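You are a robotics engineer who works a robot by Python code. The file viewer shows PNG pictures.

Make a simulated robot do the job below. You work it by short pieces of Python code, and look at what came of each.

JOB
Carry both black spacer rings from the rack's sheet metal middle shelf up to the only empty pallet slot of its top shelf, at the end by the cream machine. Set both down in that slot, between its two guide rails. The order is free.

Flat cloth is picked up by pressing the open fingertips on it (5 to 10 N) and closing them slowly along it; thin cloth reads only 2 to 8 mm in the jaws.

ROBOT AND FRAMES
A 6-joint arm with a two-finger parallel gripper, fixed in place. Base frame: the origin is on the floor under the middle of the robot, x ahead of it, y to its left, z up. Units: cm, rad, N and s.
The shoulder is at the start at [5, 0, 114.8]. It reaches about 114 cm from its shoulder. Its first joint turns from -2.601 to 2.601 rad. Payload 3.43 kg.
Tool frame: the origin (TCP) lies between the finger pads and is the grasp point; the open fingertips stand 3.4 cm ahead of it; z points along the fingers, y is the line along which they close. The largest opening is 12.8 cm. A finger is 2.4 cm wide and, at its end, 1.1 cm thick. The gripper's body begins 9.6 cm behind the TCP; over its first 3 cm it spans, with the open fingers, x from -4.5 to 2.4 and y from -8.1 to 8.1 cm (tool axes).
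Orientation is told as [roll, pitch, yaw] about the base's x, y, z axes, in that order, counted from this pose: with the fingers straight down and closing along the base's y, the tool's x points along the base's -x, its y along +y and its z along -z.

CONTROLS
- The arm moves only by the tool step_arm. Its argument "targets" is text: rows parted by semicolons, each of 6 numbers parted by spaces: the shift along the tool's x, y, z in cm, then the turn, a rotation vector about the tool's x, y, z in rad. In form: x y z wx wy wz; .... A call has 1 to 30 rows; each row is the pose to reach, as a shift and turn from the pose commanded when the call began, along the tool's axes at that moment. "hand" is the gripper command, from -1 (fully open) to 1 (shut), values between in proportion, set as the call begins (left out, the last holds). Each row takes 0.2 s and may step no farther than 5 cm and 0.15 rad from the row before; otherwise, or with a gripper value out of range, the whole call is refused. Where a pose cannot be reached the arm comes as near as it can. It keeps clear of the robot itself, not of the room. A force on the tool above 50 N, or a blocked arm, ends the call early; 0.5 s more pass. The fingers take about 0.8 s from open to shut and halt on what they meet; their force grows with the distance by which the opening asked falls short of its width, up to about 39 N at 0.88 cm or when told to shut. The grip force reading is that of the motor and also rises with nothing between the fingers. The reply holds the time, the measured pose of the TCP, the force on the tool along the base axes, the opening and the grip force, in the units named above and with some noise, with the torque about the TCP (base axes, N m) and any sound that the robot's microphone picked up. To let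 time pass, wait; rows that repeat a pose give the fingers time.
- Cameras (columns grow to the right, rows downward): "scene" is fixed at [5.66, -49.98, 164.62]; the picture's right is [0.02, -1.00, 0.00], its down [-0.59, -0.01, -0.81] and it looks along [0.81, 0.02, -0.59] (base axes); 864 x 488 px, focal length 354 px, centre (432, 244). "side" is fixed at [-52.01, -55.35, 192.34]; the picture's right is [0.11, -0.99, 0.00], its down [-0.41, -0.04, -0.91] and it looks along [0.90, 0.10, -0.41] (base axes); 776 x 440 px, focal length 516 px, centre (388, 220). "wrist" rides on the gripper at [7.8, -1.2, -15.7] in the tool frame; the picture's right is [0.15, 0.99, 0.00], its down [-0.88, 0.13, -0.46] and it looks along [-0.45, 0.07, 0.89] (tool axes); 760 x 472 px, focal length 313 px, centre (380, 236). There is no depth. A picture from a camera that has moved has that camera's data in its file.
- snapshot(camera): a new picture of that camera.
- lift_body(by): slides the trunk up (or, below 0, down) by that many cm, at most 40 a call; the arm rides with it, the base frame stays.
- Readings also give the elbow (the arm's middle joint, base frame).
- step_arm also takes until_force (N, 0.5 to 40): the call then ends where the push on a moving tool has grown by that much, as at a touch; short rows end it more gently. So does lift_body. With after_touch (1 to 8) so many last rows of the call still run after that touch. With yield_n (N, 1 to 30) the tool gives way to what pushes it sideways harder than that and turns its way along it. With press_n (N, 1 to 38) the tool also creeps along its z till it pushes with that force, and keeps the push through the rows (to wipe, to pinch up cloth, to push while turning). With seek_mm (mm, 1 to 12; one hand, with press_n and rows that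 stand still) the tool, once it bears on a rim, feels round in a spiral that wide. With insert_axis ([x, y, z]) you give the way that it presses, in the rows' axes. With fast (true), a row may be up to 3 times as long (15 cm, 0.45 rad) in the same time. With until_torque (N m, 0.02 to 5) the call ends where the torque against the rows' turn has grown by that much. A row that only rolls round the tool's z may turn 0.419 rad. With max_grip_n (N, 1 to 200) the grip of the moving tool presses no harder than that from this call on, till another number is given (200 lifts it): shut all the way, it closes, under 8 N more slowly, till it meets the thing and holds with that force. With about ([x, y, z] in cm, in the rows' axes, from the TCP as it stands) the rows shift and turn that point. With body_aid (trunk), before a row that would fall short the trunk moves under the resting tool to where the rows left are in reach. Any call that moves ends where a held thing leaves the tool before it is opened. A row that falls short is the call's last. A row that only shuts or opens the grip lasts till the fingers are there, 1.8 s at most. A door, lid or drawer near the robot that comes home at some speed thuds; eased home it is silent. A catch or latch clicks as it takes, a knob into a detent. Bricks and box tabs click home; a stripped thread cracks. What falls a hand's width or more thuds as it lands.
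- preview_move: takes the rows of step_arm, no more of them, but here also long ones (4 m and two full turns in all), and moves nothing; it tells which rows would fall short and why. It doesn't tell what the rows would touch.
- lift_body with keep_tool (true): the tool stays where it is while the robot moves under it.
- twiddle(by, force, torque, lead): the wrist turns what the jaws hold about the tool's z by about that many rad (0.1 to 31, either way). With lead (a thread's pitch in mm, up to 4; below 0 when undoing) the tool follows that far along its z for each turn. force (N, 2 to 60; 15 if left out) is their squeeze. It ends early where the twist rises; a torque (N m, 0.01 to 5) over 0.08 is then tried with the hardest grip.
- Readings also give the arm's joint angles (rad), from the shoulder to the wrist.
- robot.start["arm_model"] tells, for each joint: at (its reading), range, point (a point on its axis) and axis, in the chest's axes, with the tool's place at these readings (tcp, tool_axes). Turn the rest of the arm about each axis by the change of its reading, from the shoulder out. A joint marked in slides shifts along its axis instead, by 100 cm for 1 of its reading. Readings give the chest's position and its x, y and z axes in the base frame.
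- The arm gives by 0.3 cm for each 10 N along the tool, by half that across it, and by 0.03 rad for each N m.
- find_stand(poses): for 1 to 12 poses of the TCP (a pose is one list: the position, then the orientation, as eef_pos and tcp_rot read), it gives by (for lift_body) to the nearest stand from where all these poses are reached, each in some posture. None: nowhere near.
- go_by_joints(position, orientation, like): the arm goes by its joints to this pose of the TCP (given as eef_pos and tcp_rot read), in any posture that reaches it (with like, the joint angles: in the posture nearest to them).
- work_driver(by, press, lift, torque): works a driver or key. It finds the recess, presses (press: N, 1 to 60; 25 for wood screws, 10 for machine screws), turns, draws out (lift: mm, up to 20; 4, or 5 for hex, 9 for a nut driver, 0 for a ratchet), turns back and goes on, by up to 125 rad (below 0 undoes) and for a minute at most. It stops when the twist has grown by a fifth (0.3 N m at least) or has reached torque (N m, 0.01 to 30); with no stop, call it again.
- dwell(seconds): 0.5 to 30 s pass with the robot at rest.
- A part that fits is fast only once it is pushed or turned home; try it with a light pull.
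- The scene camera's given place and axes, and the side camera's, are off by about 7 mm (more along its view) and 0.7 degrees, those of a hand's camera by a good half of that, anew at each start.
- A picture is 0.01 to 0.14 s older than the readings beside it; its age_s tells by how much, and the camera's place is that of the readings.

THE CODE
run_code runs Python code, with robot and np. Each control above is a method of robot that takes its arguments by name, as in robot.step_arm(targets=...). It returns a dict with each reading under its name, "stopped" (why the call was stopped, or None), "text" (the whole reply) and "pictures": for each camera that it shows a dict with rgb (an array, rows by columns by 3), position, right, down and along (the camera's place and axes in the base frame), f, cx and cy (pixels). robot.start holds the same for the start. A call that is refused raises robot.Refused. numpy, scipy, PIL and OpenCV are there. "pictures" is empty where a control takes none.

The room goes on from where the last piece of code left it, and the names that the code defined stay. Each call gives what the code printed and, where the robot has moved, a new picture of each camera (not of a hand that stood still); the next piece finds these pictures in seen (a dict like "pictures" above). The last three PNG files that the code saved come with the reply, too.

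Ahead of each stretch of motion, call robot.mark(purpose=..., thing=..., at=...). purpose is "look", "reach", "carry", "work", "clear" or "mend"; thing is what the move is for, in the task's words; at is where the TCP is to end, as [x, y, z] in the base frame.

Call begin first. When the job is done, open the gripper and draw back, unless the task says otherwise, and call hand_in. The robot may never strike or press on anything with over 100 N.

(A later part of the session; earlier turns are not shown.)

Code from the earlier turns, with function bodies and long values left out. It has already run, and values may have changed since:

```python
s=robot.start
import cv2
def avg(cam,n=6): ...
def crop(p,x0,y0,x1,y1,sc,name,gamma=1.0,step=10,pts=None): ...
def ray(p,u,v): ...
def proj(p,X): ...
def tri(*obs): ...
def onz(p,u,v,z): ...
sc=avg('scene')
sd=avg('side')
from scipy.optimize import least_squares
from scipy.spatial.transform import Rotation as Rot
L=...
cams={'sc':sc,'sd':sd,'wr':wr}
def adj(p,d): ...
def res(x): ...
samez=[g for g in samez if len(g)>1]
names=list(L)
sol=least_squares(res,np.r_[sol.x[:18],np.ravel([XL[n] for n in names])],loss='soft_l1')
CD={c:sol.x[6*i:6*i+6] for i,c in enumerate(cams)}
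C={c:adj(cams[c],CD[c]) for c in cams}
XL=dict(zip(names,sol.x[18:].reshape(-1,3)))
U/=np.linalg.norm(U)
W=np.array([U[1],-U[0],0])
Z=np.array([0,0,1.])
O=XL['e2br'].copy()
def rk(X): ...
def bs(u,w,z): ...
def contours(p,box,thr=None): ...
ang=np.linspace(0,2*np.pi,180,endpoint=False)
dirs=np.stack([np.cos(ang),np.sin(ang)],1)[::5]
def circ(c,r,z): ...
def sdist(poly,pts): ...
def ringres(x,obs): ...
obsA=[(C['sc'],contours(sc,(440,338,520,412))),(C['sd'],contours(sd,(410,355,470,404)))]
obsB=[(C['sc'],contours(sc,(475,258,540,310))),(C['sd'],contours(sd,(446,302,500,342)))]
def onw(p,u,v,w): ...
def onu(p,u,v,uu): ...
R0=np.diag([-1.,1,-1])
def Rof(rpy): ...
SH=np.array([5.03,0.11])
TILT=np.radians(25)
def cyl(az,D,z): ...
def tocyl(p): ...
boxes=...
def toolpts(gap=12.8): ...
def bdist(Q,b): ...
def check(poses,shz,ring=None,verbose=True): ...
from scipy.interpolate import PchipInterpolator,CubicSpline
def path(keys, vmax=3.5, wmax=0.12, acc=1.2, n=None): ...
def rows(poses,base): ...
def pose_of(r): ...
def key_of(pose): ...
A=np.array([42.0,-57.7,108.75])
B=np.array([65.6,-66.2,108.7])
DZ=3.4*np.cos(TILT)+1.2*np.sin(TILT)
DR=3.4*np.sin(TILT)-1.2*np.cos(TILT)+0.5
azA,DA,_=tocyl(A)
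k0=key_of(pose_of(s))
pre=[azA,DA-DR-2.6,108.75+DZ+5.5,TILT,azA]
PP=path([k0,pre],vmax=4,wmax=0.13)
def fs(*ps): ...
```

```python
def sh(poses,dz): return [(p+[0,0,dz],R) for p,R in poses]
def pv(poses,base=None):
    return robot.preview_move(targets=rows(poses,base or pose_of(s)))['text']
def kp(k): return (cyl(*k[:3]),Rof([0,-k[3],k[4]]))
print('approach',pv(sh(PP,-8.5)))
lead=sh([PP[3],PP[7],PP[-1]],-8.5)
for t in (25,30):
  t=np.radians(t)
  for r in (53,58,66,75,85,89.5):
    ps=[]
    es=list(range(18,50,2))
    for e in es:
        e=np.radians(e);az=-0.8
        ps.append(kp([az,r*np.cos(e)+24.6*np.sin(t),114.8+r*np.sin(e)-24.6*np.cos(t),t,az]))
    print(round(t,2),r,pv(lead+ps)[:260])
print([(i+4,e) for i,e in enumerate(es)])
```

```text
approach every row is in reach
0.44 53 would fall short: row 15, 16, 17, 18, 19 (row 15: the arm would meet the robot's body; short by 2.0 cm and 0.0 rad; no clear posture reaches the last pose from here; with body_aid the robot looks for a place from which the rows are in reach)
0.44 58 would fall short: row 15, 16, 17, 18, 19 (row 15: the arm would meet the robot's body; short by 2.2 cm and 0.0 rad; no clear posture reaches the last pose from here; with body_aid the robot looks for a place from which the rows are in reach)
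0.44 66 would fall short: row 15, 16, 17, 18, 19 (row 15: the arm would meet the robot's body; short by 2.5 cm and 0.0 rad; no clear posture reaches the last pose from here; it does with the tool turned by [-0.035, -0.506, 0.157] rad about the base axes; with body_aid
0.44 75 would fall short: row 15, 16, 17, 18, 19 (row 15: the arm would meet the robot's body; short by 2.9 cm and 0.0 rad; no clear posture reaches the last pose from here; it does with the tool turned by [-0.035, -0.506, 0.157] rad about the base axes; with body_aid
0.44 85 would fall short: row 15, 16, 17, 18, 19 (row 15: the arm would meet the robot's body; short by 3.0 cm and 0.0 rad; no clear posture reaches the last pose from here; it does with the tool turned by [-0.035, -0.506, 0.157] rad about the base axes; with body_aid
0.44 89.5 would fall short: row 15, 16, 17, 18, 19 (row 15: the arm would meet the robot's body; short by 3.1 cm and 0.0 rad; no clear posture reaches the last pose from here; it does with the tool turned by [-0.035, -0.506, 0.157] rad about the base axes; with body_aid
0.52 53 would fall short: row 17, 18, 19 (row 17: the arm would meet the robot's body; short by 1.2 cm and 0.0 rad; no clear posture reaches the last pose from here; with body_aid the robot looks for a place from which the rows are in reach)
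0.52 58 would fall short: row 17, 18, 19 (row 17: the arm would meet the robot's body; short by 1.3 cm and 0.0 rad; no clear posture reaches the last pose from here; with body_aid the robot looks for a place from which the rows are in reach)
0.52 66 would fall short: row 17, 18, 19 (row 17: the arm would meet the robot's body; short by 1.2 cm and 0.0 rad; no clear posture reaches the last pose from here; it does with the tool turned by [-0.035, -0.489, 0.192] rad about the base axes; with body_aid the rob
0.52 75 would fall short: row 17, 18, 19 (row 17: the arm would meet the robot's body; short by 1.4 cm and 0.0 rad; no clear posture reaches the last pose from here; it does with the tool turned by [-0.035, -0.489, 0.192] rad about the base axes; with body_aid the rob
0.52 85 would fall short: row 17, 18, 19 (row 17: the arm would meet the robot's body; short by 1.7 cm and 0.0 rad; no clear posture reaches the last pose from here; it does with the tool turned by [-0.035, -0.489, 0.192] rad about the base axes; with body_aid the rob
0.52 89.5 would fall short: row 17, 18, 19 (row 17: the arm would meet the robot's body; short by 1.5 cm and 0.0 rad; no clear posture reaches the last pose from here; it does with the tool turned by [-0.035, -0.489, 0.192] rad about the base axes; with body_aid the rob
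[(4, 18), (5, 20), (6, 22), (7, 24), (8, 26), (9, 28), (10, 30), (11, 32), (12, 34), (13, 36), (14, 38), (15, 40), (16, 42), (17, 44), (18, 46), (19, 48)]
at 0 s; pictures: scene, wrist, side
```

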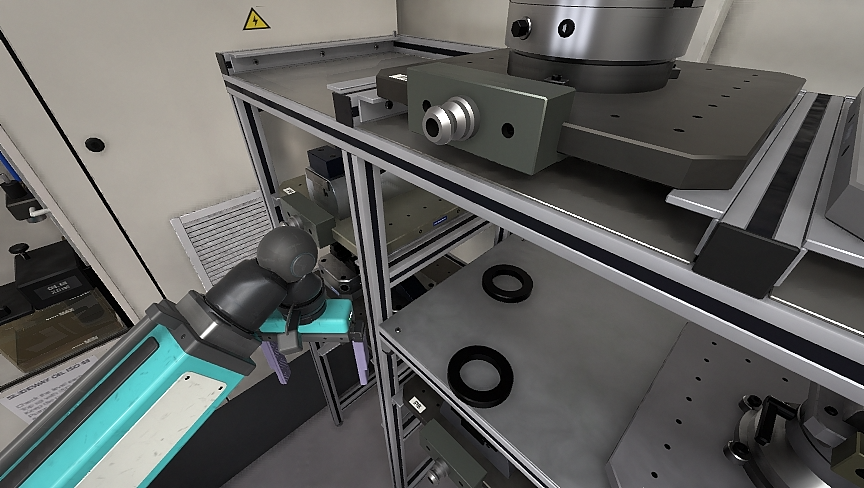

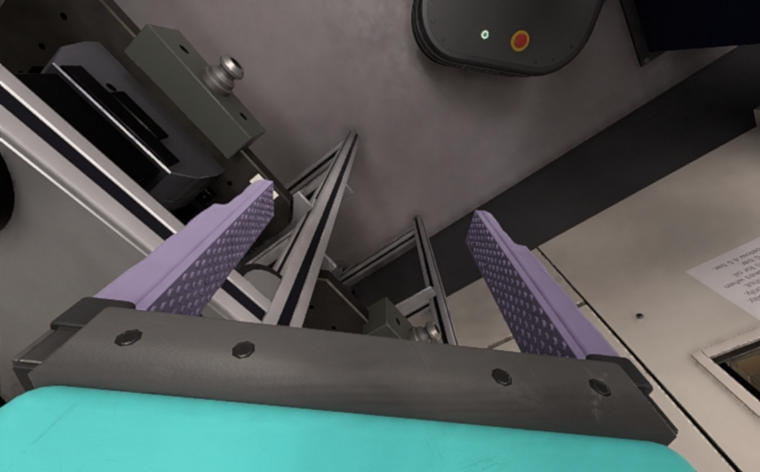

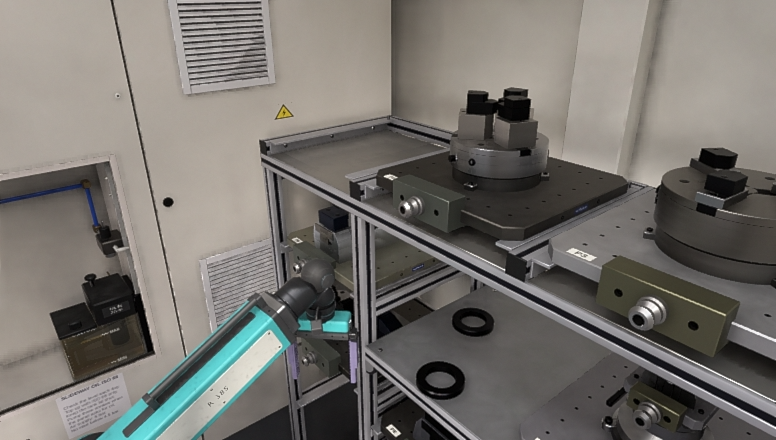

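```python
TILT=np.radians(35);DZ=3.4*np.cos(TILT)+1.2*np.sin(TILT);DR=3.4*np.sin(TILT)-1.2*np.cos(TILT)+0.4
SHZ=123.4;AZN=np.arctan2(W[1],W[0])
def kring(c,up=0,back=0):
    az,D,z=tocyl(c);return [az,D-DR-back,z+DZ+0.15+up,TILT,az]
def kj(azd,r,e):
    az=AZN+np.radians(azd);e=np.radians(e)
    return [az,r*np.cos(e)+24.6*np.sin(TILT),SHZ+r*np.sin(e)-24.6*np.cos(TILT),TILT,az]
pg,Rg=kp(kring(A));RING=(np.vstack([circ(A,5.65,A[2])[::8],circ(A,5.65,A[2]+1.45)[::8]])-pg)@Rg
k0=key_of(pose_of(s));k0[2]+=8.6
preA=kring(A,4.5,3)
mid=[-0.86,54.5,118.6,TILT*0.45,-0.55]
PP=path([k0,mid,preA],vmax=4,wmax=0.13);check(PP,SHZ)
P1=bs(18,11,148.7);P2=bs(32,14,148.7)
upkeys=[kj(-3,53,43),kj(10,53.5,46),kj(26,59,46.3),kj(34.5,67,46.3),kring(bs(28.5,-3,148.7),3.5)]
CA=path([kring(A),kring(A,3,0.5),kj(-11,53,26)]+upkeys+[kring(P1,2)],vmax=4)
print(len(CA));check(CA,SHZ,RING)
print(pv(sh([PP[4],PP[-1]]+CA[:16],-8.6)));print(pv(sh([PP[4],PP[-1]]+CA[2:14:3]+CA[14:],-8.6)))
```

```text
0 [ -3.1 -13.6 119.9] r=52.4 e=23.8 wa=113 fing:10.3(post) body:7.2(post) wrist:9.6(top) arm:13.3(post)
1 [ -3.8 -13.1 119.8] r=52.3 e=23.6 wa=112 fing:10.6(mid) body:7.8(post) wrist:9.5(top) arm:13.4(top)
2 [ -5.1 -12.2 119.6] r=52.3 e=23.4 wa=110 fing:10.1(mid) body:8.7(post) wrist:9.4(top) arm:13.3(top)
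3 [ -6.6 -11.  119.4] r=52.2 e=23.0 wa=107 fing:9.5(mid) body:9.1(post) wrist:9.4(top) arm:13.3(top)
4 [ -8.3  -9.7 119.1] r=52.1 e=22.5 wa=104 fing:8.9(mid) body:9.0(post) wrist:9.4(top) arm:13.4(top)
5 [-10.   -8.3 118.8] r=51.9 e=21.9 wa=100 fing:8.2(mid) body:8.4(post) wrist:9.6(top) arm:13.6(top)
6 [-11.7  -6.8 118.5] r=51.7 e=21.2 wa=95 fing:7.0(post) body:7.3(post) wrist:9.8(top) arm:13.7(stud2)
7 [-13.6  -5.3 118.2] r=51.6 e=20.3 wa=91 fing:6.5(post) body:6.9(post) wrist:10.0(top) arm:13.9(stud2)
8 [-15.6  -3.6 117.8] r=51.5 e=19.1 wa=85 fing:6.4(mid) body:7.4(post) wrist:10.1(top) arm:14.2(stud2)
9 [-17.6  -1.8 117.5] r=51.6 e=17.7 wa=80 fing:5.2(mid) body:8.8(post) wrist:10.2(top) arm:14.3(top)
10 [-19.4  -0.3 117.2] r=51.7 e=16.5 wa=75 fing:4.9(mid) body:10.2(post) wrist:10.3(top) arm:14.4(top)
11 [-20.5   0.7 117. ] r=51.9 e=15.6 wa=72 fing:4.8(mid) body:11.0(post) wrist:10.4(top) arm:14.4(top)
12 [-21.    1.1 116.9] r=52.0 e=15.2 wa=70 fing:4.7(mid) body:11.2(post) wrist:10.4(top) arm:14.4(top)
28
0 [-21.6   3.9 113.2] r=54.0 e=10.6 wa=66 fing:1.0(mid) body:11.0(mid) wrist:10.6(top) arm:13.8(top) ring:0.9(mid)
1 [-21.6   3.6 115.2] r=54.0 e=12.8 wa=68 fing:3.0(mid) body:11.2(post) wrist:9.4(top) arm:13.0(top) ring:2.9(mid)
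2 [-21.2   2.7 118.3] r=53.9 e=16.2 wa=71 fing:6.1(mid) body:10.5(top) wrist:8.4(top) arm:12.3(top) ring:6.0(mid)
3 [-20.3   1.3 121.9] r=53.5 e=20.4 wa=75 fing:9.7(mid) body:7.2(top) wrist:7.5(top) arm:11.9(stud2) ring:9.6(mid)
4 [-19.2  -0.4 125.3] r=53.1 e=24.6 wa=80 fing:10.3(post) body:5.3(top) wrist:7.2(stud2) arm:11.3(stud2) ring:13.0(mid)
5 [-17.9  -2.1 128.7] r=52.9 e=28.8 wa=84 fing:8.8(top) body:5.0(top) wrist:7.3(stud2) arm:11.5(stud2) ring:12.0(post)
6 [-16.3  -4.  131.8] r=52.7 e=32.9 wa=88 fing:8.1(post) body:4.9(top) wrist:7.0(stud2) arm:12.6(stud2) ring:10.5(post)
7 [-14.4  -5.8 134.8] r=52.6 e=36.9 wa=92 fing:6.9(post) body:6.5(top) wrist:8.3(stud2) arm:14.3(stud2) ring:9.1(post)
8 [-12.2  -7.6 137.6] r=52.8 e=40.6 wa=96 fing:5.9(post) body:6.5(stud2) wrist:10.5(stud2) arm:16.3(stud2) ring:7.6(post)
9 [ -9.1  -9.  139.7] r=53.0 e=43.4 wa=98 fing:5.7(post) body:6.2(stud2) wrist:13.0(stud2) arm:18.2(stud2) ring:5.7(post)
10 [ -5.3  -9.7 140.5] r=53.1 e=44.6 wa=100 fing:5.9(midpal) body:7.5(stud2) wrist:15.4(stud2) arm:19.9(stud2) ring:3.8(post)
11 [ -1.4 -10.5 141.1] r=53.2 e=45.4 wa=100 fing:6.8(midpal) body:10.2(stud2) wrist:17.2(rail1) arm:21.6(stud2) ring:3.3(post)
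12 [  2.5 -11.2 141.9] r=53.6 e=46.1 wa=101 fing:7.5(post) body:11.8(rail1) wrist:17.9(rail1) arm:23.4(stud2) ring:2.9(midpal)
13 [  6.3 -11.6 142.8] r=54.6 e=46.4 wa=101 fing:6.5(midpal) body:11.2(rail1) wrist:18.3(rail1) arm:23.8(rail1) ring:3.2(midpal)
14 [ 10.2 -11.8 143.7] r=55.9 e=46.4 wa=101 fing:5.5(midpal) body:10.9(rail1) wrist:18.6(rail1) arm:23.9(rail1) ring:3.5(midpal)
15 [ 14.  -12.  144.8] r=57.5 e=46.3 wa=101 fing:5.7(midpal) body:10.7(rail1) wrist:19.1(rail1) arm:23.9(rail1) ring:4.0(midpal)
16 [ 17.8 -12.3 146.2] r=59.4 e=46.3 wa=101 fing:6.3(top) body:11.1(rail1) wrist:20.1(rail1) arm:24.2(rail1) ring:4.8(midpal)
17 [ 21.4 -12.7 147.8] r=61.5 e=46.4 wa=101 fing:6.4(top) body:13.0(rail1) wrist:21.7(rail1) arm:24.9(rail1) ring:5.8(top)
18 [ 24.9 -12.8 149.7] r=64.1 e=46.5 wa=101 fing:6.2(top) body:15.1(top) wrist:23.0(top) arm:25.8(rail1) ring:6.0(top)
19 [ 27.5 -11.3 152.1] r=67.7 e=46.2 wa=101 fing:4.9(top) body:15.8(top) wrist:23.3(top) arm:26.1(rail1) ring:4.5(top)
20 [ 28.1  -8.1 154.4] r=71.4 e=45.8 wa=101 fing:4.0(top) body:15.7(top) wrist:22.9(top) arm:25.1(rail1) ring:2.6(top)
21 [ 27.8  -4.4 155.8] r=74.5 e=44.9 wa=100 fing:3.7(top) body:15.0(rail1) wrist:22.0(top) arm:23.4(rail1) ring:3.6(top)
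22 [ 26.7  -0.6 155.8] r=76.5 e=43.4 wa=98 fing:3.7(top) body:13.1(rail1) wrist:20.3(top) arm:20.9(rail1) ring:3.6(top)
23 [ 24.8   2.9 155.6] r=78.0 e=42.2 wa=97 fing:3.6(top) body:11.5(rail1) wrist:19.1(top) arm:18.5(rail1) ring:3.4(top)
24 [ 22.2   5.9 155.3] r=79.0 e=41.2 wa=96 fing:3.2(top) body:10.0(rail1) wrist:17.1(rail1) arm:16.1(rail1) ring:3.1(top)
25 [ 19.9   8.1 154.9] r=79.6 e=40.4 wa=95 fing:2.8(top) body:8.8(rail1) wrist:15.5(rail1) arm:14.4(rail1) ring:2.6(top)
26 [ 18.2   9.3 154.5] r=79.7 e=40.0 wa=95 fing:2.4(top) body:8.2(rail1) wrist:14.5(rail1) arm:13.4(rail1) ring:2.3(top)
27 [ 17.6   9.7 154.3] r=79.8 e=39.8 wa=95 fing:2.2(top) body:8.0(rail1) wrist:14.1(rail1) arm:13.0(rail1) ring:2.1(top)
would fall short: row 2 (row 2: joint 3 at its end (1 is at the shoulder); short by 15.7 cm and 0.716 rad; another posture of the arm reaches the last pose; with body_aid the robot looks for a place from which the rows are in reach)
would fall short: row 2 (row 2: joint 3 at its end (1 is at the shoulder); short by 15.7 cm and 0.716 rad; another posture of the arm reaches the last pose; with body_aid the robot looks for a place from which the rows are in reach)
at 0 s; pictures: scene, wrist, side
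```

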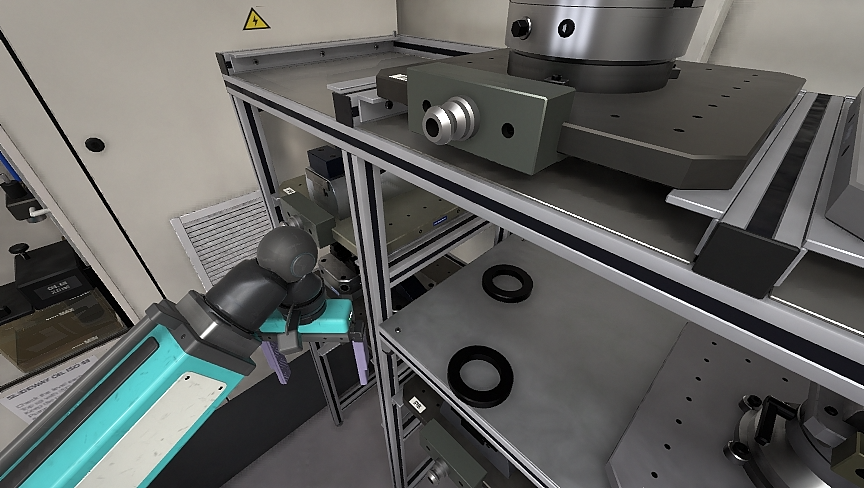

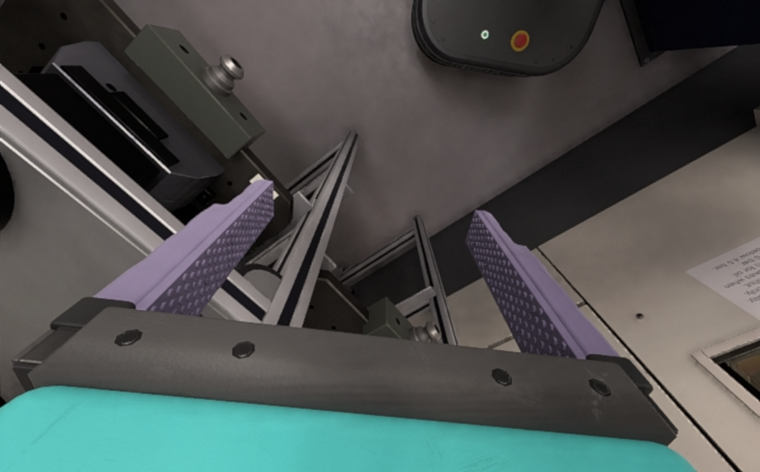

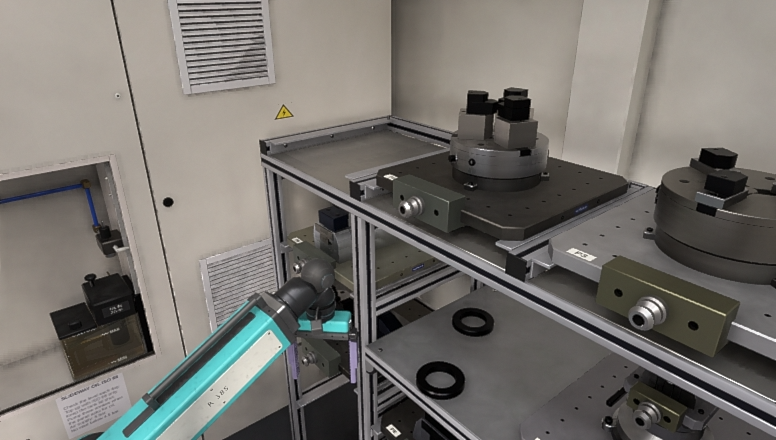

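```python
print('vice jaw',rk(tri((C['sc'],326.5,162),(C['sd'],333.7,219))[0]))
boxes['midpal']=((4,44.5),(-1.4,45),(110,126));boxes['midwork']=((10,38),(3,40),(120,142));boxes['midstud']=((22,26.6),(-5.4,0),(120,125))
def clampr(poses,rmin=52.7):
    out=[]
    for p,R in poses:
        d=p-24.6*R[:,2]-np.r_[SH,SHZ];r=np.linalg.norm(d)
        out.append((p+d/r*max(0,rmin-r),R))
    return out
preA=kring(A,4.5,1.2)
mid=[-0.87,56.3,118.6,TILT*0.45,-0.56]
PP=clampr(path([k0,mid,preA],vmax=4,wmax=0.13));check(PP,SHZ)
upkeys=[kj(-3,52.8,44),kj(10,53,46.3),kj(26,59,46.5),kj(34.5,67.5,46.5),kring(bs(29,-3,148.7),4)]
CA=clampr(path([kring(A),kring(A,3,0.5),kj(-11,53,26)]+upkeys+[kring(P1,2)],vmax=4))
check(CA[8:24],SHZ,RING)
print(pv(sh(PP+CA[:16],-8.6)));print(pv(sh(PP[::2]+CA[2:14:2]+CA[14:],-8.6)))
```

```text
vice jaw [ 20.32498513   5.66257771 135.47584456]
0 [ -3.1 -13.3 120. ] r=52.7 e=23.7 wa=113 fing:10.1(post) body:6.9(post) wrist:9.3(top) arm:13.0(post)
1 [ -3.9 -12.8 119.8] r=52.7 e=23.5 wa=112 fing:10.4(mid) body:7.6(post) wrist:9.1(top) arm:13.0(top)
2 [ -5.2 -11.6 119.6] r=52.9 e=23.1 wa=110 fing:9.7(mid) body:8.2(post) wrist:8.7(top) arm:12.6(top)
3 [ -6.9 -10.  119.4] r=53.1 e=22.6 wa=107 fing:9.0(mid) body:8.4(post) wrist:8.4(top) arm:12.3(top)
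4 [ -8.7  -8.4 119.1] r=53.3 e=22.0 wa=103 fing:8.2(mid) body:8.0(post) wrist:8.1(top) arm:12.1(top)
5 [-10.5  -6.8 118.8] r=53.4 e=21.3 wa=99 fing:7.3(post) body:7.1(post) wrist:8.0(top) arm:12.1(top)
6 [-12.3  -5.2 118.5] r=53.4 e=20.5 wa=95 fing:6.0(post) body:6.0(post) wrist:8.0(top) arm:12.1(top)
7 [-14.3  -3.5 118.2] r=53.4 e=19.6 wa=90 fing:6.2(post) body:6.1(post) wrist:8.1(top) arm:12.2(top)
8 [-16.2  -1.7 117.9] r=53.4 e=18.5 wa=85 fing:5.7(mid) body:7.4(post) wrist:8.2(top) arm:12.3(top)
9 [-1.820e+01  1.000e-01  1.175e+02] r=53.5 e=17.1 wa=79 fing:5.2(mid) body:9.2(post) wrist:8.5(top) arm:12.5(top)
10 [-19.9   1.6 117.2] r=53.6 e=15.9 wa=74 fing:4.9(mid) body:10.4(post) wrist:8.7(top) arm:12.7(top)
11 [-21.    2.5 117. ] r=53.7 e=15.1 wa=71 fing:4.8(mid) body:11.0(post) wrist:8.9(top) arm:12.8(top)
12 [-21.4   2.9 116.9] r=53.7 e=14.7 wa=70 fing:4.7(mid) body:11.2(post) wrist:9.0(top) arm:12.8(top)
0 [-13.1  -7.5 137.2] r=52.7 e=40.1 wa=95 fing:6.5(post) body:6.7(stud2) wrist:10.1(stud2) arm:16.0(stud2) ring:8.4(post)
1 [-10.5  -9.3 139.5] r=52.8 e=43.5 wa=98 fing:6.3(post) body:6.8(stud2) wrist:12.6(stud2) arm:18.1(stud2) ring:7.1(post)
2 [ -6.9 -10.1 140.5] r=52.8 e=44.9 wa=100 fing:7.0(post) body:7.3(stud2) wrist:14.9(stud2) arm:19.7(stud2) ring:5.0(post)
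3 [ -3.1 -10.7 140.9] r=52.7 e=45.6 wa=101 fing:8.1(post) body:9.3(stud2) wrist:17.3(stud2) arm:21.3(stud2) ring:3.9(post)
4 [  0.7 -11.4 141.4] r=52.9 e=46.1 wa=101 fing:8.7(post) body:11.6(blk2) wrist:18.1(rail1) arm:23.1(stud2) ring:4.3(post)
5 [  4.5 -12.  142.1] r=53.6 e=46.6 wa=102 fing:7.4(post) body:11.9(rail1) wrist:18.6(rail1) arm:24.2(rail1) ring:4.8(post)
6 [  8.3 -12.2 143.1] r=54.8 e=46.7 wa=102 fing:7.0(post) body:11.4(rail1) wrist:18.9(rail1) arm:24.2(rail1) ring:6.0(post)
7 [ 12.  -12.2 144.2] r=56.4 e=46.6 wa=102 fing:6.9(post) body:11.1(rail1) wrist:19.0(rail1) arm:24.2(rail1) ring:5.9(top)
8 [ 15.6 -12.3 145.5] r=58.2 e=46.5 wa=101 fing:6.6(top) body:10.9(rail1) wrist:19.6(rail1) arm:24.2(rail1) ring:5.6(top)
9 [ 19.2 -12.5 147. ] r=60.3 e=46.6 wa=102 fing:6.4(top) body:11.9(rail1) wrist:20.8(rail1) arm:24.6(rail1) ring:5.7(top)
10 [ 22.7 -12.8 148.8] r=62.7 e=46.6 wa=102 fing:6.4(top) body:14.0(rail1) wrist:22.4(rail1) arm:25.4(rail1) ring:5.9(top)
11 [ 25.9 -12.5 150.9] r=65.5 e=46.6 wa=102 fing:5.9(top) body:15.8(top) wrist:23.4(top) arm:26.2(rail1) ring:5.8(top)
12 [ 27.9 -10.4 153.3] r=69.2 e=46.3 wa=101 fing:4.6(top) body:16.2(top) wrist:23.5(top) arm:26.1(rail1) ring:3.8(top)
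13 [ 28.4  -7.2 155.4] r=72.8 e=45.7 wa=101 fing:4.0(top) body:15.9(top) wrist:23.1(top) arm:25.0(rail1) ring:3.2(top)
14 [ 28.2  -3.5 156.3] r=75.6 e=44.6 wa=100 fing:4.2(top) body:15.2(rail1) wrist:22.0(top) arm:23.1(rail1) ring:4.1(top)
15 [ 26.9   0.2 156.3] r=77.4 e=43.3 wa=98 fing:4.2(top) body:13.5(rail1) wrist:20.5(top) arm:20.7(rail1) ring:4.0(top)
every row is in reach
every row is in reach
at 0 s; pictures: scene, wrist, side
```

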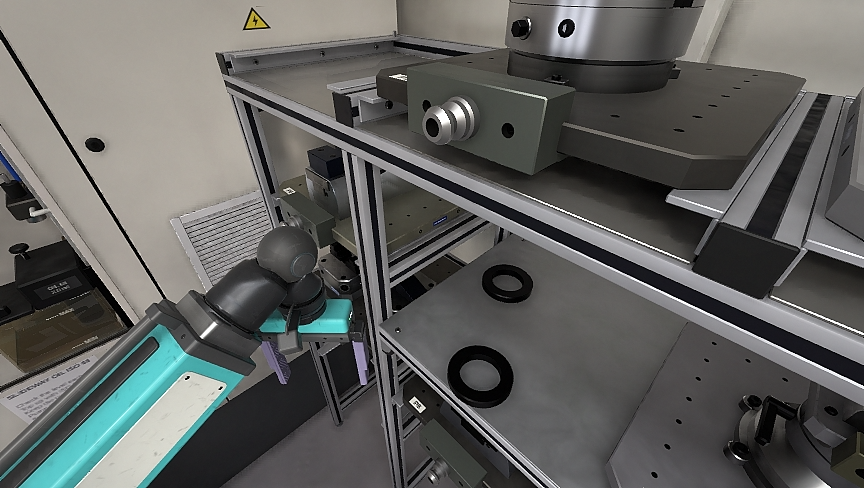

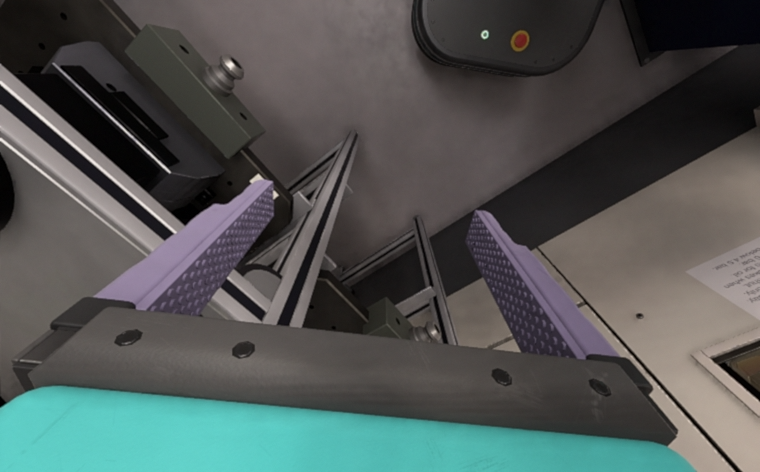

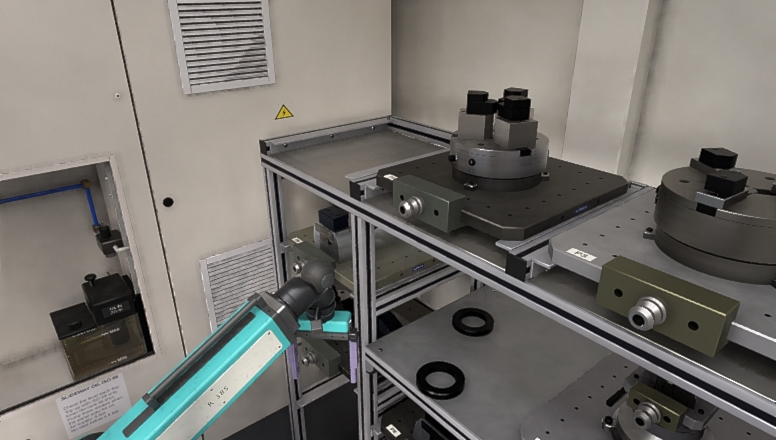

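```python
fl=lambda p:[round(float(a),1) for a in p]
robot.mark(purpose='reach',thing='near black spacer ring',at=fl(kp(kring(A))[0]))
r=robot.lift_body(by=8.6);print(r['text'])
cmd=pose_of(r);SHZ=r['chest position'][2]
def go(poses,**kw):
    global cmd,r
    r=robot.step_arm(targets=rows(poses,cmd),**kw);print(r['text'])
    cmd=poses[-1] if not r['stopped'] else pose_of(r)
    m=pose_of(r);print('stopped:',r['stopped'],'| err',np.round(m[0]-poses[-1][0],2),np.round(Rot.from_matrix(m[1]@poses[-1][1].T).as_rotvec(),3),'rack',np.round(rk(m[0]),1))
    return r
if not r['stopped'] and abs(SHZ-123.4)<0.5:
    PP=clampr(path([key_of(cmd),mid,preA],vmax=4,wmax=0.13))
    t=pv(PP,cmd);print(t)
    if t.startswith('every'): go(PP,hand=-1)
```

```text
time_s: 1.6
eef_pos: [41.96, -30.56, 120.03]
tcp_rot: [0.0, 0.0, 0.001]
force: [-0.8, 0.1, 0.3]
moment: [-0.01, 0.0, 0.0]
finger_gap: 12.78
gripper_force: 0.1
joint angles: [0.693, 1.99, 0.0, 0.005, 0.0, -1.99, -0.693]
elbow: [35.0, -24.8, 140.53]
trunk travel left (down, up): [-70.9, 0.1]
chest position: [0.02, 0.01, 123.21]
chest axes: [[1.0, 0.0, 0.0002], [0.0, 1.0, 0.0], [-0.0002, 0.0, 1.0]]
every row is in reach
time_s: 4.8
eef_pos: [40.5, -55.68, 116.87]
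tcp_rot: [0.002, -0.61, -1.003]
force: [-0.3, -0.2, -0.5]
moment: [0.01, 0.01, 0.02]
finger_gap: 12.78
gripper_force: 0.0
joint angles: [1.004, 1.829, 0.0, 0.017, 0.003, -1.218, -0.002]
elbow: [27.7, -35.54, 134.63]
joints allow a turn about the tool's z of: [2.967, -2.967]
trunk travel left (down, up): [-70.9, 0.1]
chest position: [0.02, 0.0, 123.21]
chest axes: [[1.0, 0.0, 0.0001], [0.0, 1.0, 0.0], [-0.0001, 0.0, 1.0]]
stopped: None | err [-0.12 -0.14 -0.  ] [ 0.002 -0.001 -0.   ] rack [-21.6   2.9 116.9]
at 5 s; pictures: scene, wrist, side
```

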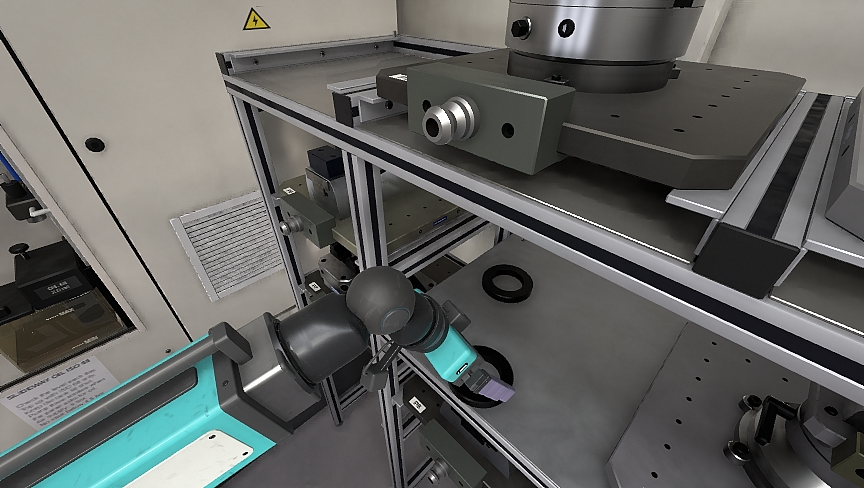

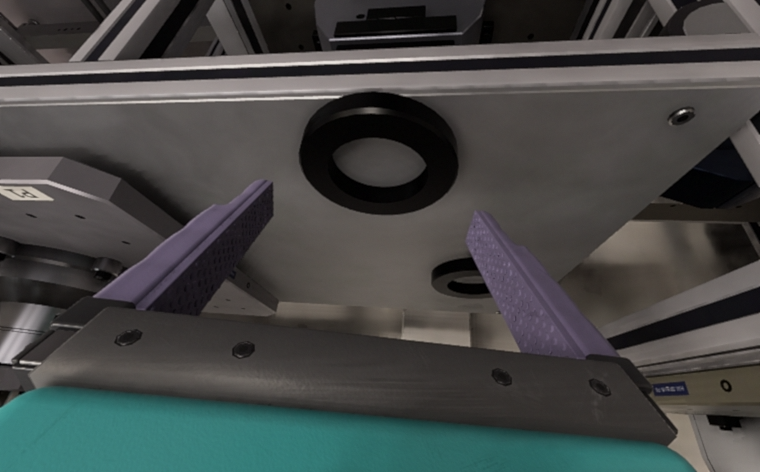

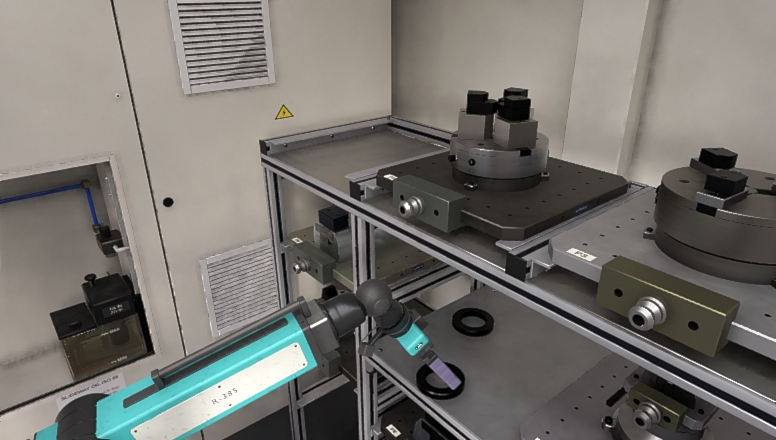

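```python
def avgp(cam,n=6):
    ps=[robot.snapshot(camera=cam) for i in range(n)]
    p=dict(ps[-1]['pictures'][cam])
    for k in('position','right','down','along'):p[k]=np.mean([q['pictures'][cam][k] for q in ps],0)
    p['rgb']=np.mean([q['pictures'][cam]['rgb'] for q in ps],0).astype(np.uint8)
    if 'eef_pos' in ps[0]: print(np.mean([q['eef_pos'] for q in ps],0),np.std([q['eef_pos'] for q in ps],0))
    return p
wr2=avgp('wrist');sc2=avgp('scene');sd2=avgp('side')
Rs=pose_of(s)[1]
def wadj(p,R,d=None):
    d=CD['wr'] if d is None else d
    M=R@Rs.T;return adj(p,np.r_[M@d[:3],M@d[3:]])
pose2=pose_of(r)
w2=wadj(wr2,pose2[1])
pts=np.vstack([proj(w2,circ(c,rr,c[2]+z)) for c in (A,B) for rr in(5.64,3.52) for z in(0,1.42)]+[proj(w2,XL['mscrew'])])
crop(wr2,270,70,520,310,5,'a.png',0.6,10,pts)
crop(wr2,620,20,760,160,6,'b.png',0.7,10,pts)
crop(sc2,335,255,530,415,6,'c.png',0.7,10,np.vstack([proj(C['sc'],toolpts()[0][:112]@pose2[1].T+pose2[0]),proj(C['sc'],pose2[0]-24.6*pose2[1][:,2])]))
```

```text
at 5 s; pictures: a.png, b.png, c.png
```

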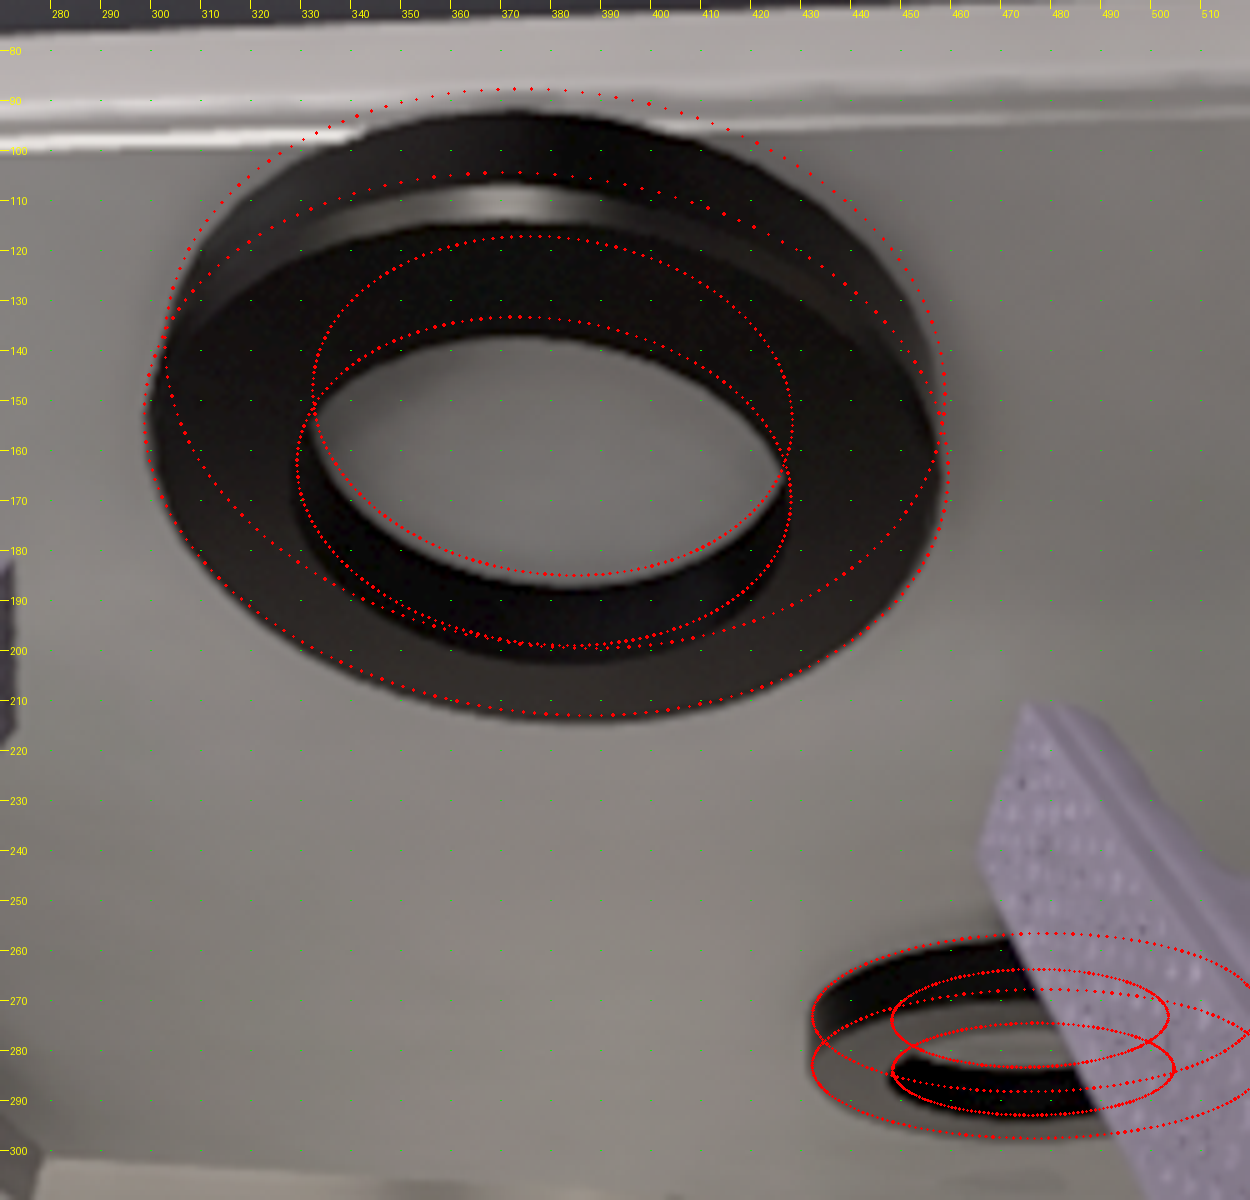

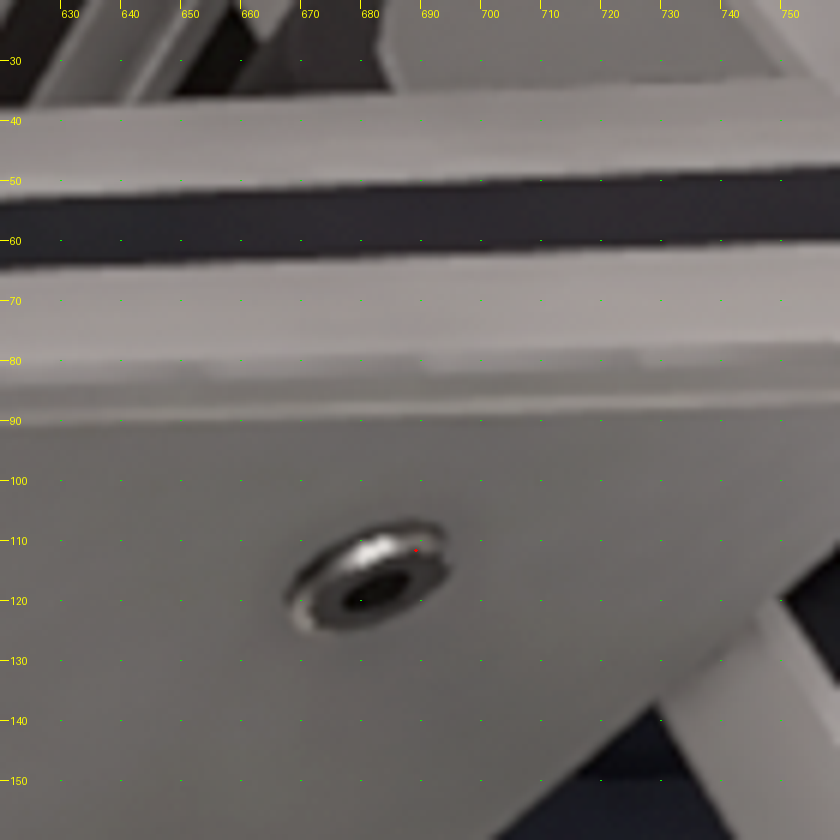

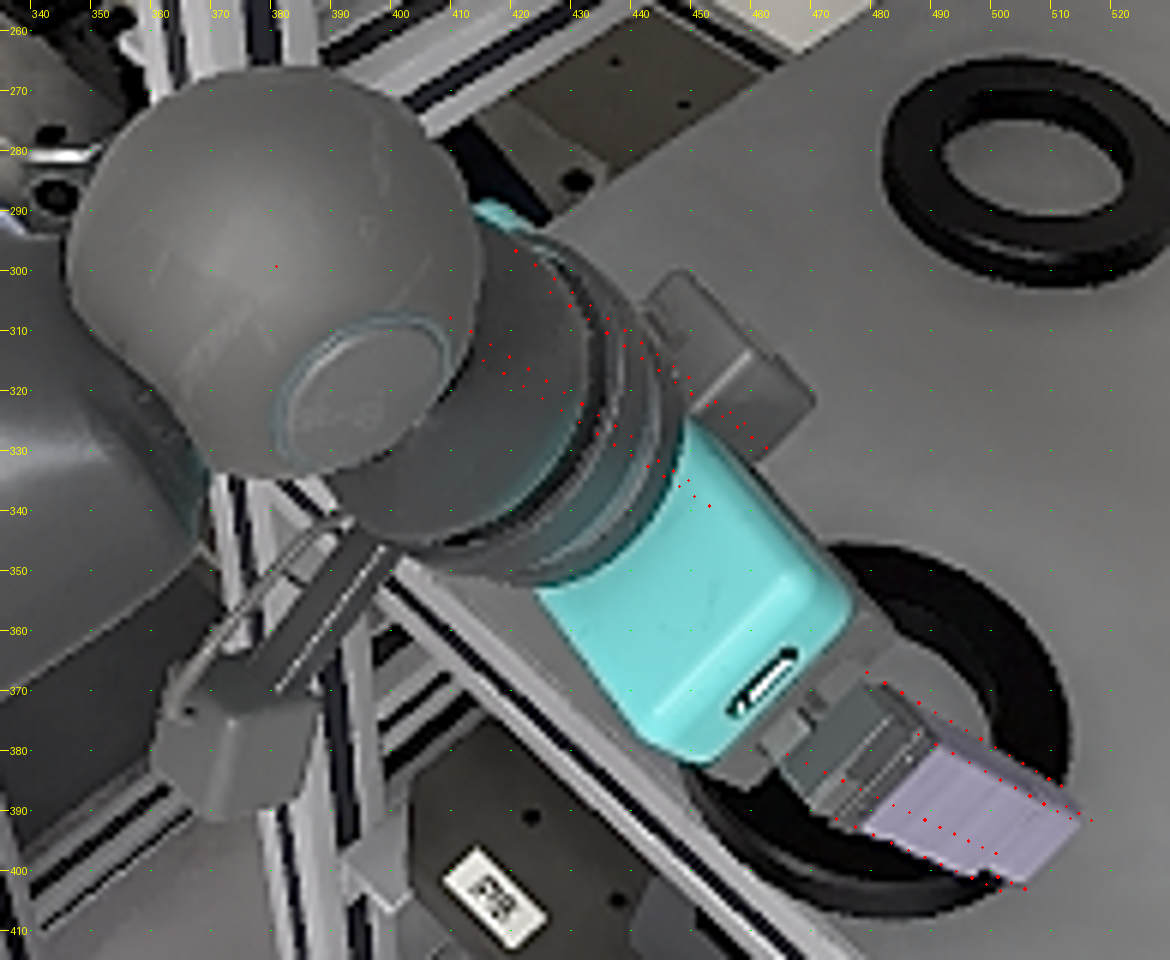

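```python
def ringres(x,obs,ch=0.28):
    cx,cy,z0,h,ro,ri=x;r=[]
    for p,(co,ci) in obs:
        m=np.vstack([proj(p,circ((cx,cy),ro,z0)),proj(p,circ((cx,cy),ro,z0+h-ch)),proj(p,circ((cx,cy),ro-ch,z0+h))])
        r+=list((m@dirs.T).max(0)-(co@dirs.T).max(0))
        pts=ci[::max(1,len(ci)//30)]
        r+=list(np.minimum(sdist(proj(p,circ((cx,cy),ri,z0)),pts),sdist(proj(p,circ((cx,cy),ri,z0+h)),pts)))
    return np.array(r)
def fitring(obs,c):
    f=least_squares(ringres,[*c,1.5,5.6,3.5],args=(obs,),diff_step=1e-4,loss='soft_l1',f_scale=0.3)
    print(np.round(f.x,2),round(np.std(f.fun),2),np.round(rk(f.x[:3]),2));return f.x
cw=contours(wr2,(290,84,466,222),50)
fa=fitring(obsA+[(w2,cw)],A);fitring(obsA+[(wr2,cw)],A);fitring(obsA,A);fb=fitring(obsB,B)
print(tri((C['sc'],397.7,329.6),(C['sd'],380.2,349.7),(w2,682.5,118.3)))
print('ring in tool',pose2[1].T@(fa[:3]-pose2[0]))
print('pallet corner',rk(onz(w2,121,178,111.7)),rk(onz(C['sc'],606,465,111.7)))
```

```text
[ 42.01 -57.71 108.86   1.69   5.63   3.51] 1.72 [-21.97   5.4  108.86]
[ 41.51 -57.66 109.37   1.63   5.62   3.44] 1.57 [-22.29   5.01 109.37]
[ 42.03 -57.7  108.76   1.53   5.67   3.59] 0.23 [-21.95   5.4  108.76]
[ 65.6  -66.2  108.62   1.69   5.64   3.58] 0.25 [-11.37  28.12 108.62]
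(array([ 51.704107  , -42.60765914, 109.36431857]), [array([0.6, 0.4]), array([ 0.3, -0.3]), array([ 4.6, -2.1])])
ring in tool [2.52103001 0.16311869 8.01592035]
pallet corner [-41.1111064    4.48912125 111.7       ] [-43.48717971   5.66241754 111.7       ]
at 5 s; pictures: none, as the robot has not moved
```

```python
print(wr2['rgb'][150,335].mean(),wr2['rgb'][142,352].mean(),wr2['rgb'][170,385].mean(),wr2['rgb'][208,385].mean(),wr2['rgb'][130,310].mean(),wr2['rgb'][130,300].mean())
crop(wr2,280,75,480,230,6,'a.png',0.6,10,np.vstack([cw[0][::12],cw[1][::12]]))
fitring([(w2,cw)],A)
def undist(p,pts,k):
    q=(pts-[p['cx'],p['cy']])/p['f'];return q*(1+k*(q**2).sum(-1,keepdims=True))*p['f']+[p['cx'],p['cy']]
print(np.round(ringres(fa,[(w2,cw)]),1))
```

```text
16.0 35.333333333333336 69.66666666666667 15.0 8.0 70.33333333333333
[  76.46 -105.29   57.2     5.02   24.99   13.78] 1.91 [-31.46  63.37  57.2 ]
[-4.7 -3.  -0.3  0.3  0.4  0.3  0.   0.1  0.1  0.2 -0.1 -0.3 -0.4 -0.4
 -0.3 -0.3 -0.1 -0.1  0.1  0.2  0.3  0.7  0.9  1.1  1.3  2.   2.2  2.1
  1.6 -2.  -2.4 -2.1 -2.8 -3.1 -3.3 -4.7  0.4  0.5  0.1  0.3  0.2  0.4
  0.2  0.3  0.1  0.9  0.4  0.1  0.1 -0.1 -0.2 -0.3 -0.1 -0.2 -0.3 -0.4
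 -0.4 -0.3 -0.   2.5  5.2  9.7 11.4  9.4  7.2  5.1  1.1]
at 5 s; pictures: a.png
```

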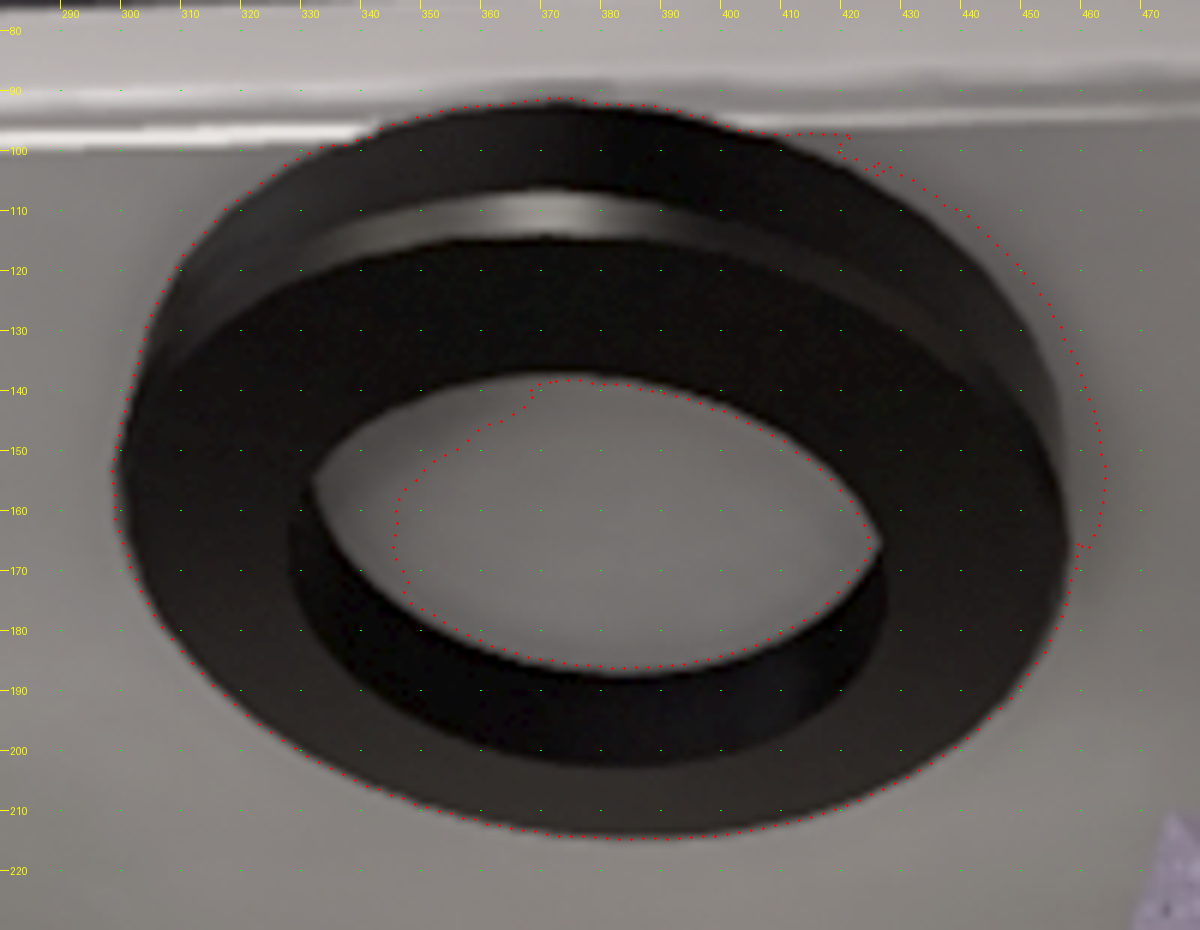

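```python
cw=contours(wr2,(290,84,466,222),28);fa=fitring(obsA+[(w2,cw)],A)
assert np.linalg.norm(fa[:3]-[42,-57.7,108.9])<0.4
A=fa[:3].copy();SH=np.array([5.03,0.0])
cmd=(pose2[0],cmd[1])
robot.mark(purpose='reach',thing='near black spacer ring',at=fl(kp(kring(A))[0]))
go([kp(kring(A,u,b)) for u,b in((3.2,0.7),(2,0.3),(1,0.05),(0.4,0),(0,0))],until_force=4)
if not r['stopped']:
    go([cmd],hand=1)
```

```text
[ 42.01 -57.75 108.91   1.61   5.58   3.55] 0.58 [-22.     5.42 108.91]
time_s: 7.0
eef_pos: [41.29, -56.53, 112.47]
tcp_rot: [0.004, -0.609, -1.001]
force: [0.2, -0.1, 0.1]
moment: [-0.05, 0.04, 0.0]
finger_gap: 12.78
gripper_force: 0.0
joint angles: [1.0, 1.745, 0.0, 0.019, 0.002, -1.134, 0.0]
elbow: [28.46, -36.4, 130.85]
joints allow a turn about the tool's z of: [2.967, -2.967]
trunk travel left (down, up): [-70.9, 0.1]
chest position: [0.02, -0.01, 123.21]
chest axes: [[1.0, 0.0, 0.0002], [0.0, 1.0, 0.0001], [-0.0002, -0.0001, 1.0]]
stopped: None | err [ 0.02  0.06 -0.06] [ 0.003 -0.002  0.003] rack [-21.6   4.1 112.5]
time_s: 8.3
eef_pos: [41.19, -56.43, 112.36]
tcp_rot: [0.003, -0.611, -1.002]
force: [-2.5, 0.0, 0.4]
mean force: [-0.9, -0.21, 0.09]
moment: [-0.03, 0.0, -0.01]
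finger_gap: 11.42
gripper_force: 38.6
joint angles: [0.998, 1.745, 0.0, 0.019, -0.002, -1.136, 0.003]
elbow: [28.46, -36.4, 130.85]
joints allow a turn about the tool's z of: [2.967, -2.967]
trunk travel left (down, up): [-70.9, 0.1]
chest position: [-0.01, 0.0, 123.21]
chest axes: [[1.0, 0.0, 0.0004], [0.0, 1.0, 0.0], [-0.0004, 0.0, 1.0]]
stopped: None | err [-0.08  0.16 -0.17] [ 0.001 -0.002  0.001] rack [-21.6   3.9 112.4]
at 8 s; pictures: scene, wrist, side
```

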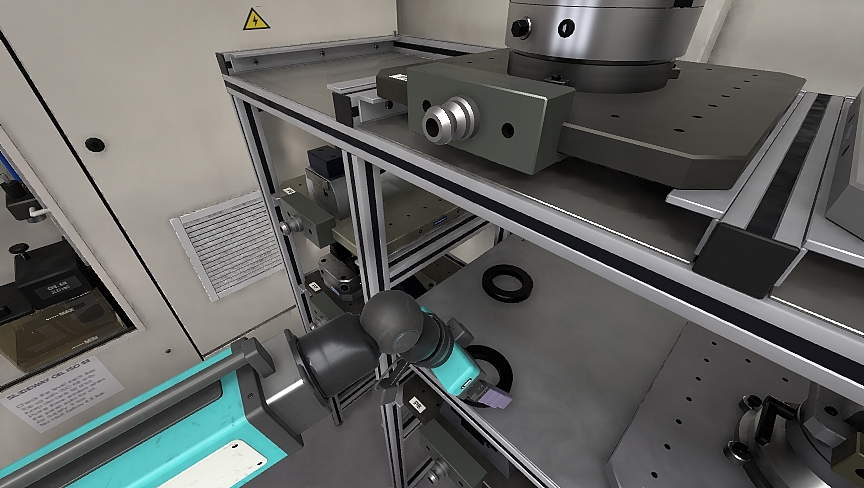

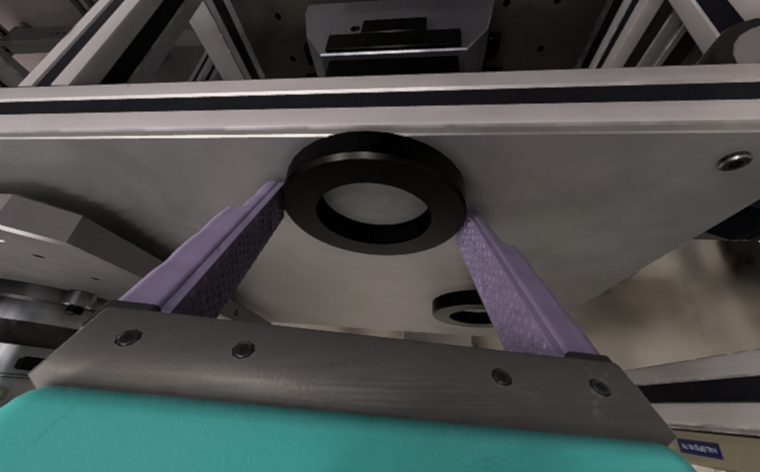

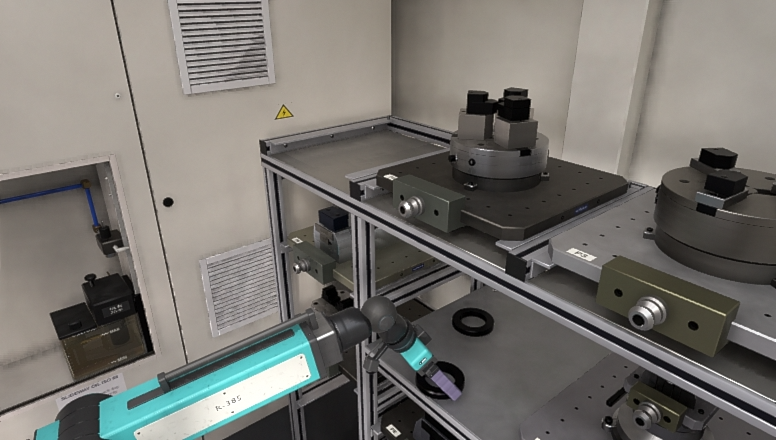

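```python
wr3=avgp('wrist');sc3=avgp('scene');sd3=avgp('side');pose3=pose_of(r)
w3=wadj(wr3,pose3[1])
crop(wr3,250,115,510,275,6,'a.png',0.5,10)
crop(sc3,440,335,530,420,11,'b.png',0.5,10)
crop(sd3,405,350,480,410,14,'c.png',0.5,10)
cw3=contours(wr3,(275,124,475,262),28)
print(onz(w3,284.5,182,109.0),onz(w3,467,209,109.0))
```

```text
[ 37.11217842 -60.40113141 109.        ] [ 47.01924439 -54.21824928 109.        ]
at 8 s; pictures: a.png, b.png, c.png
```

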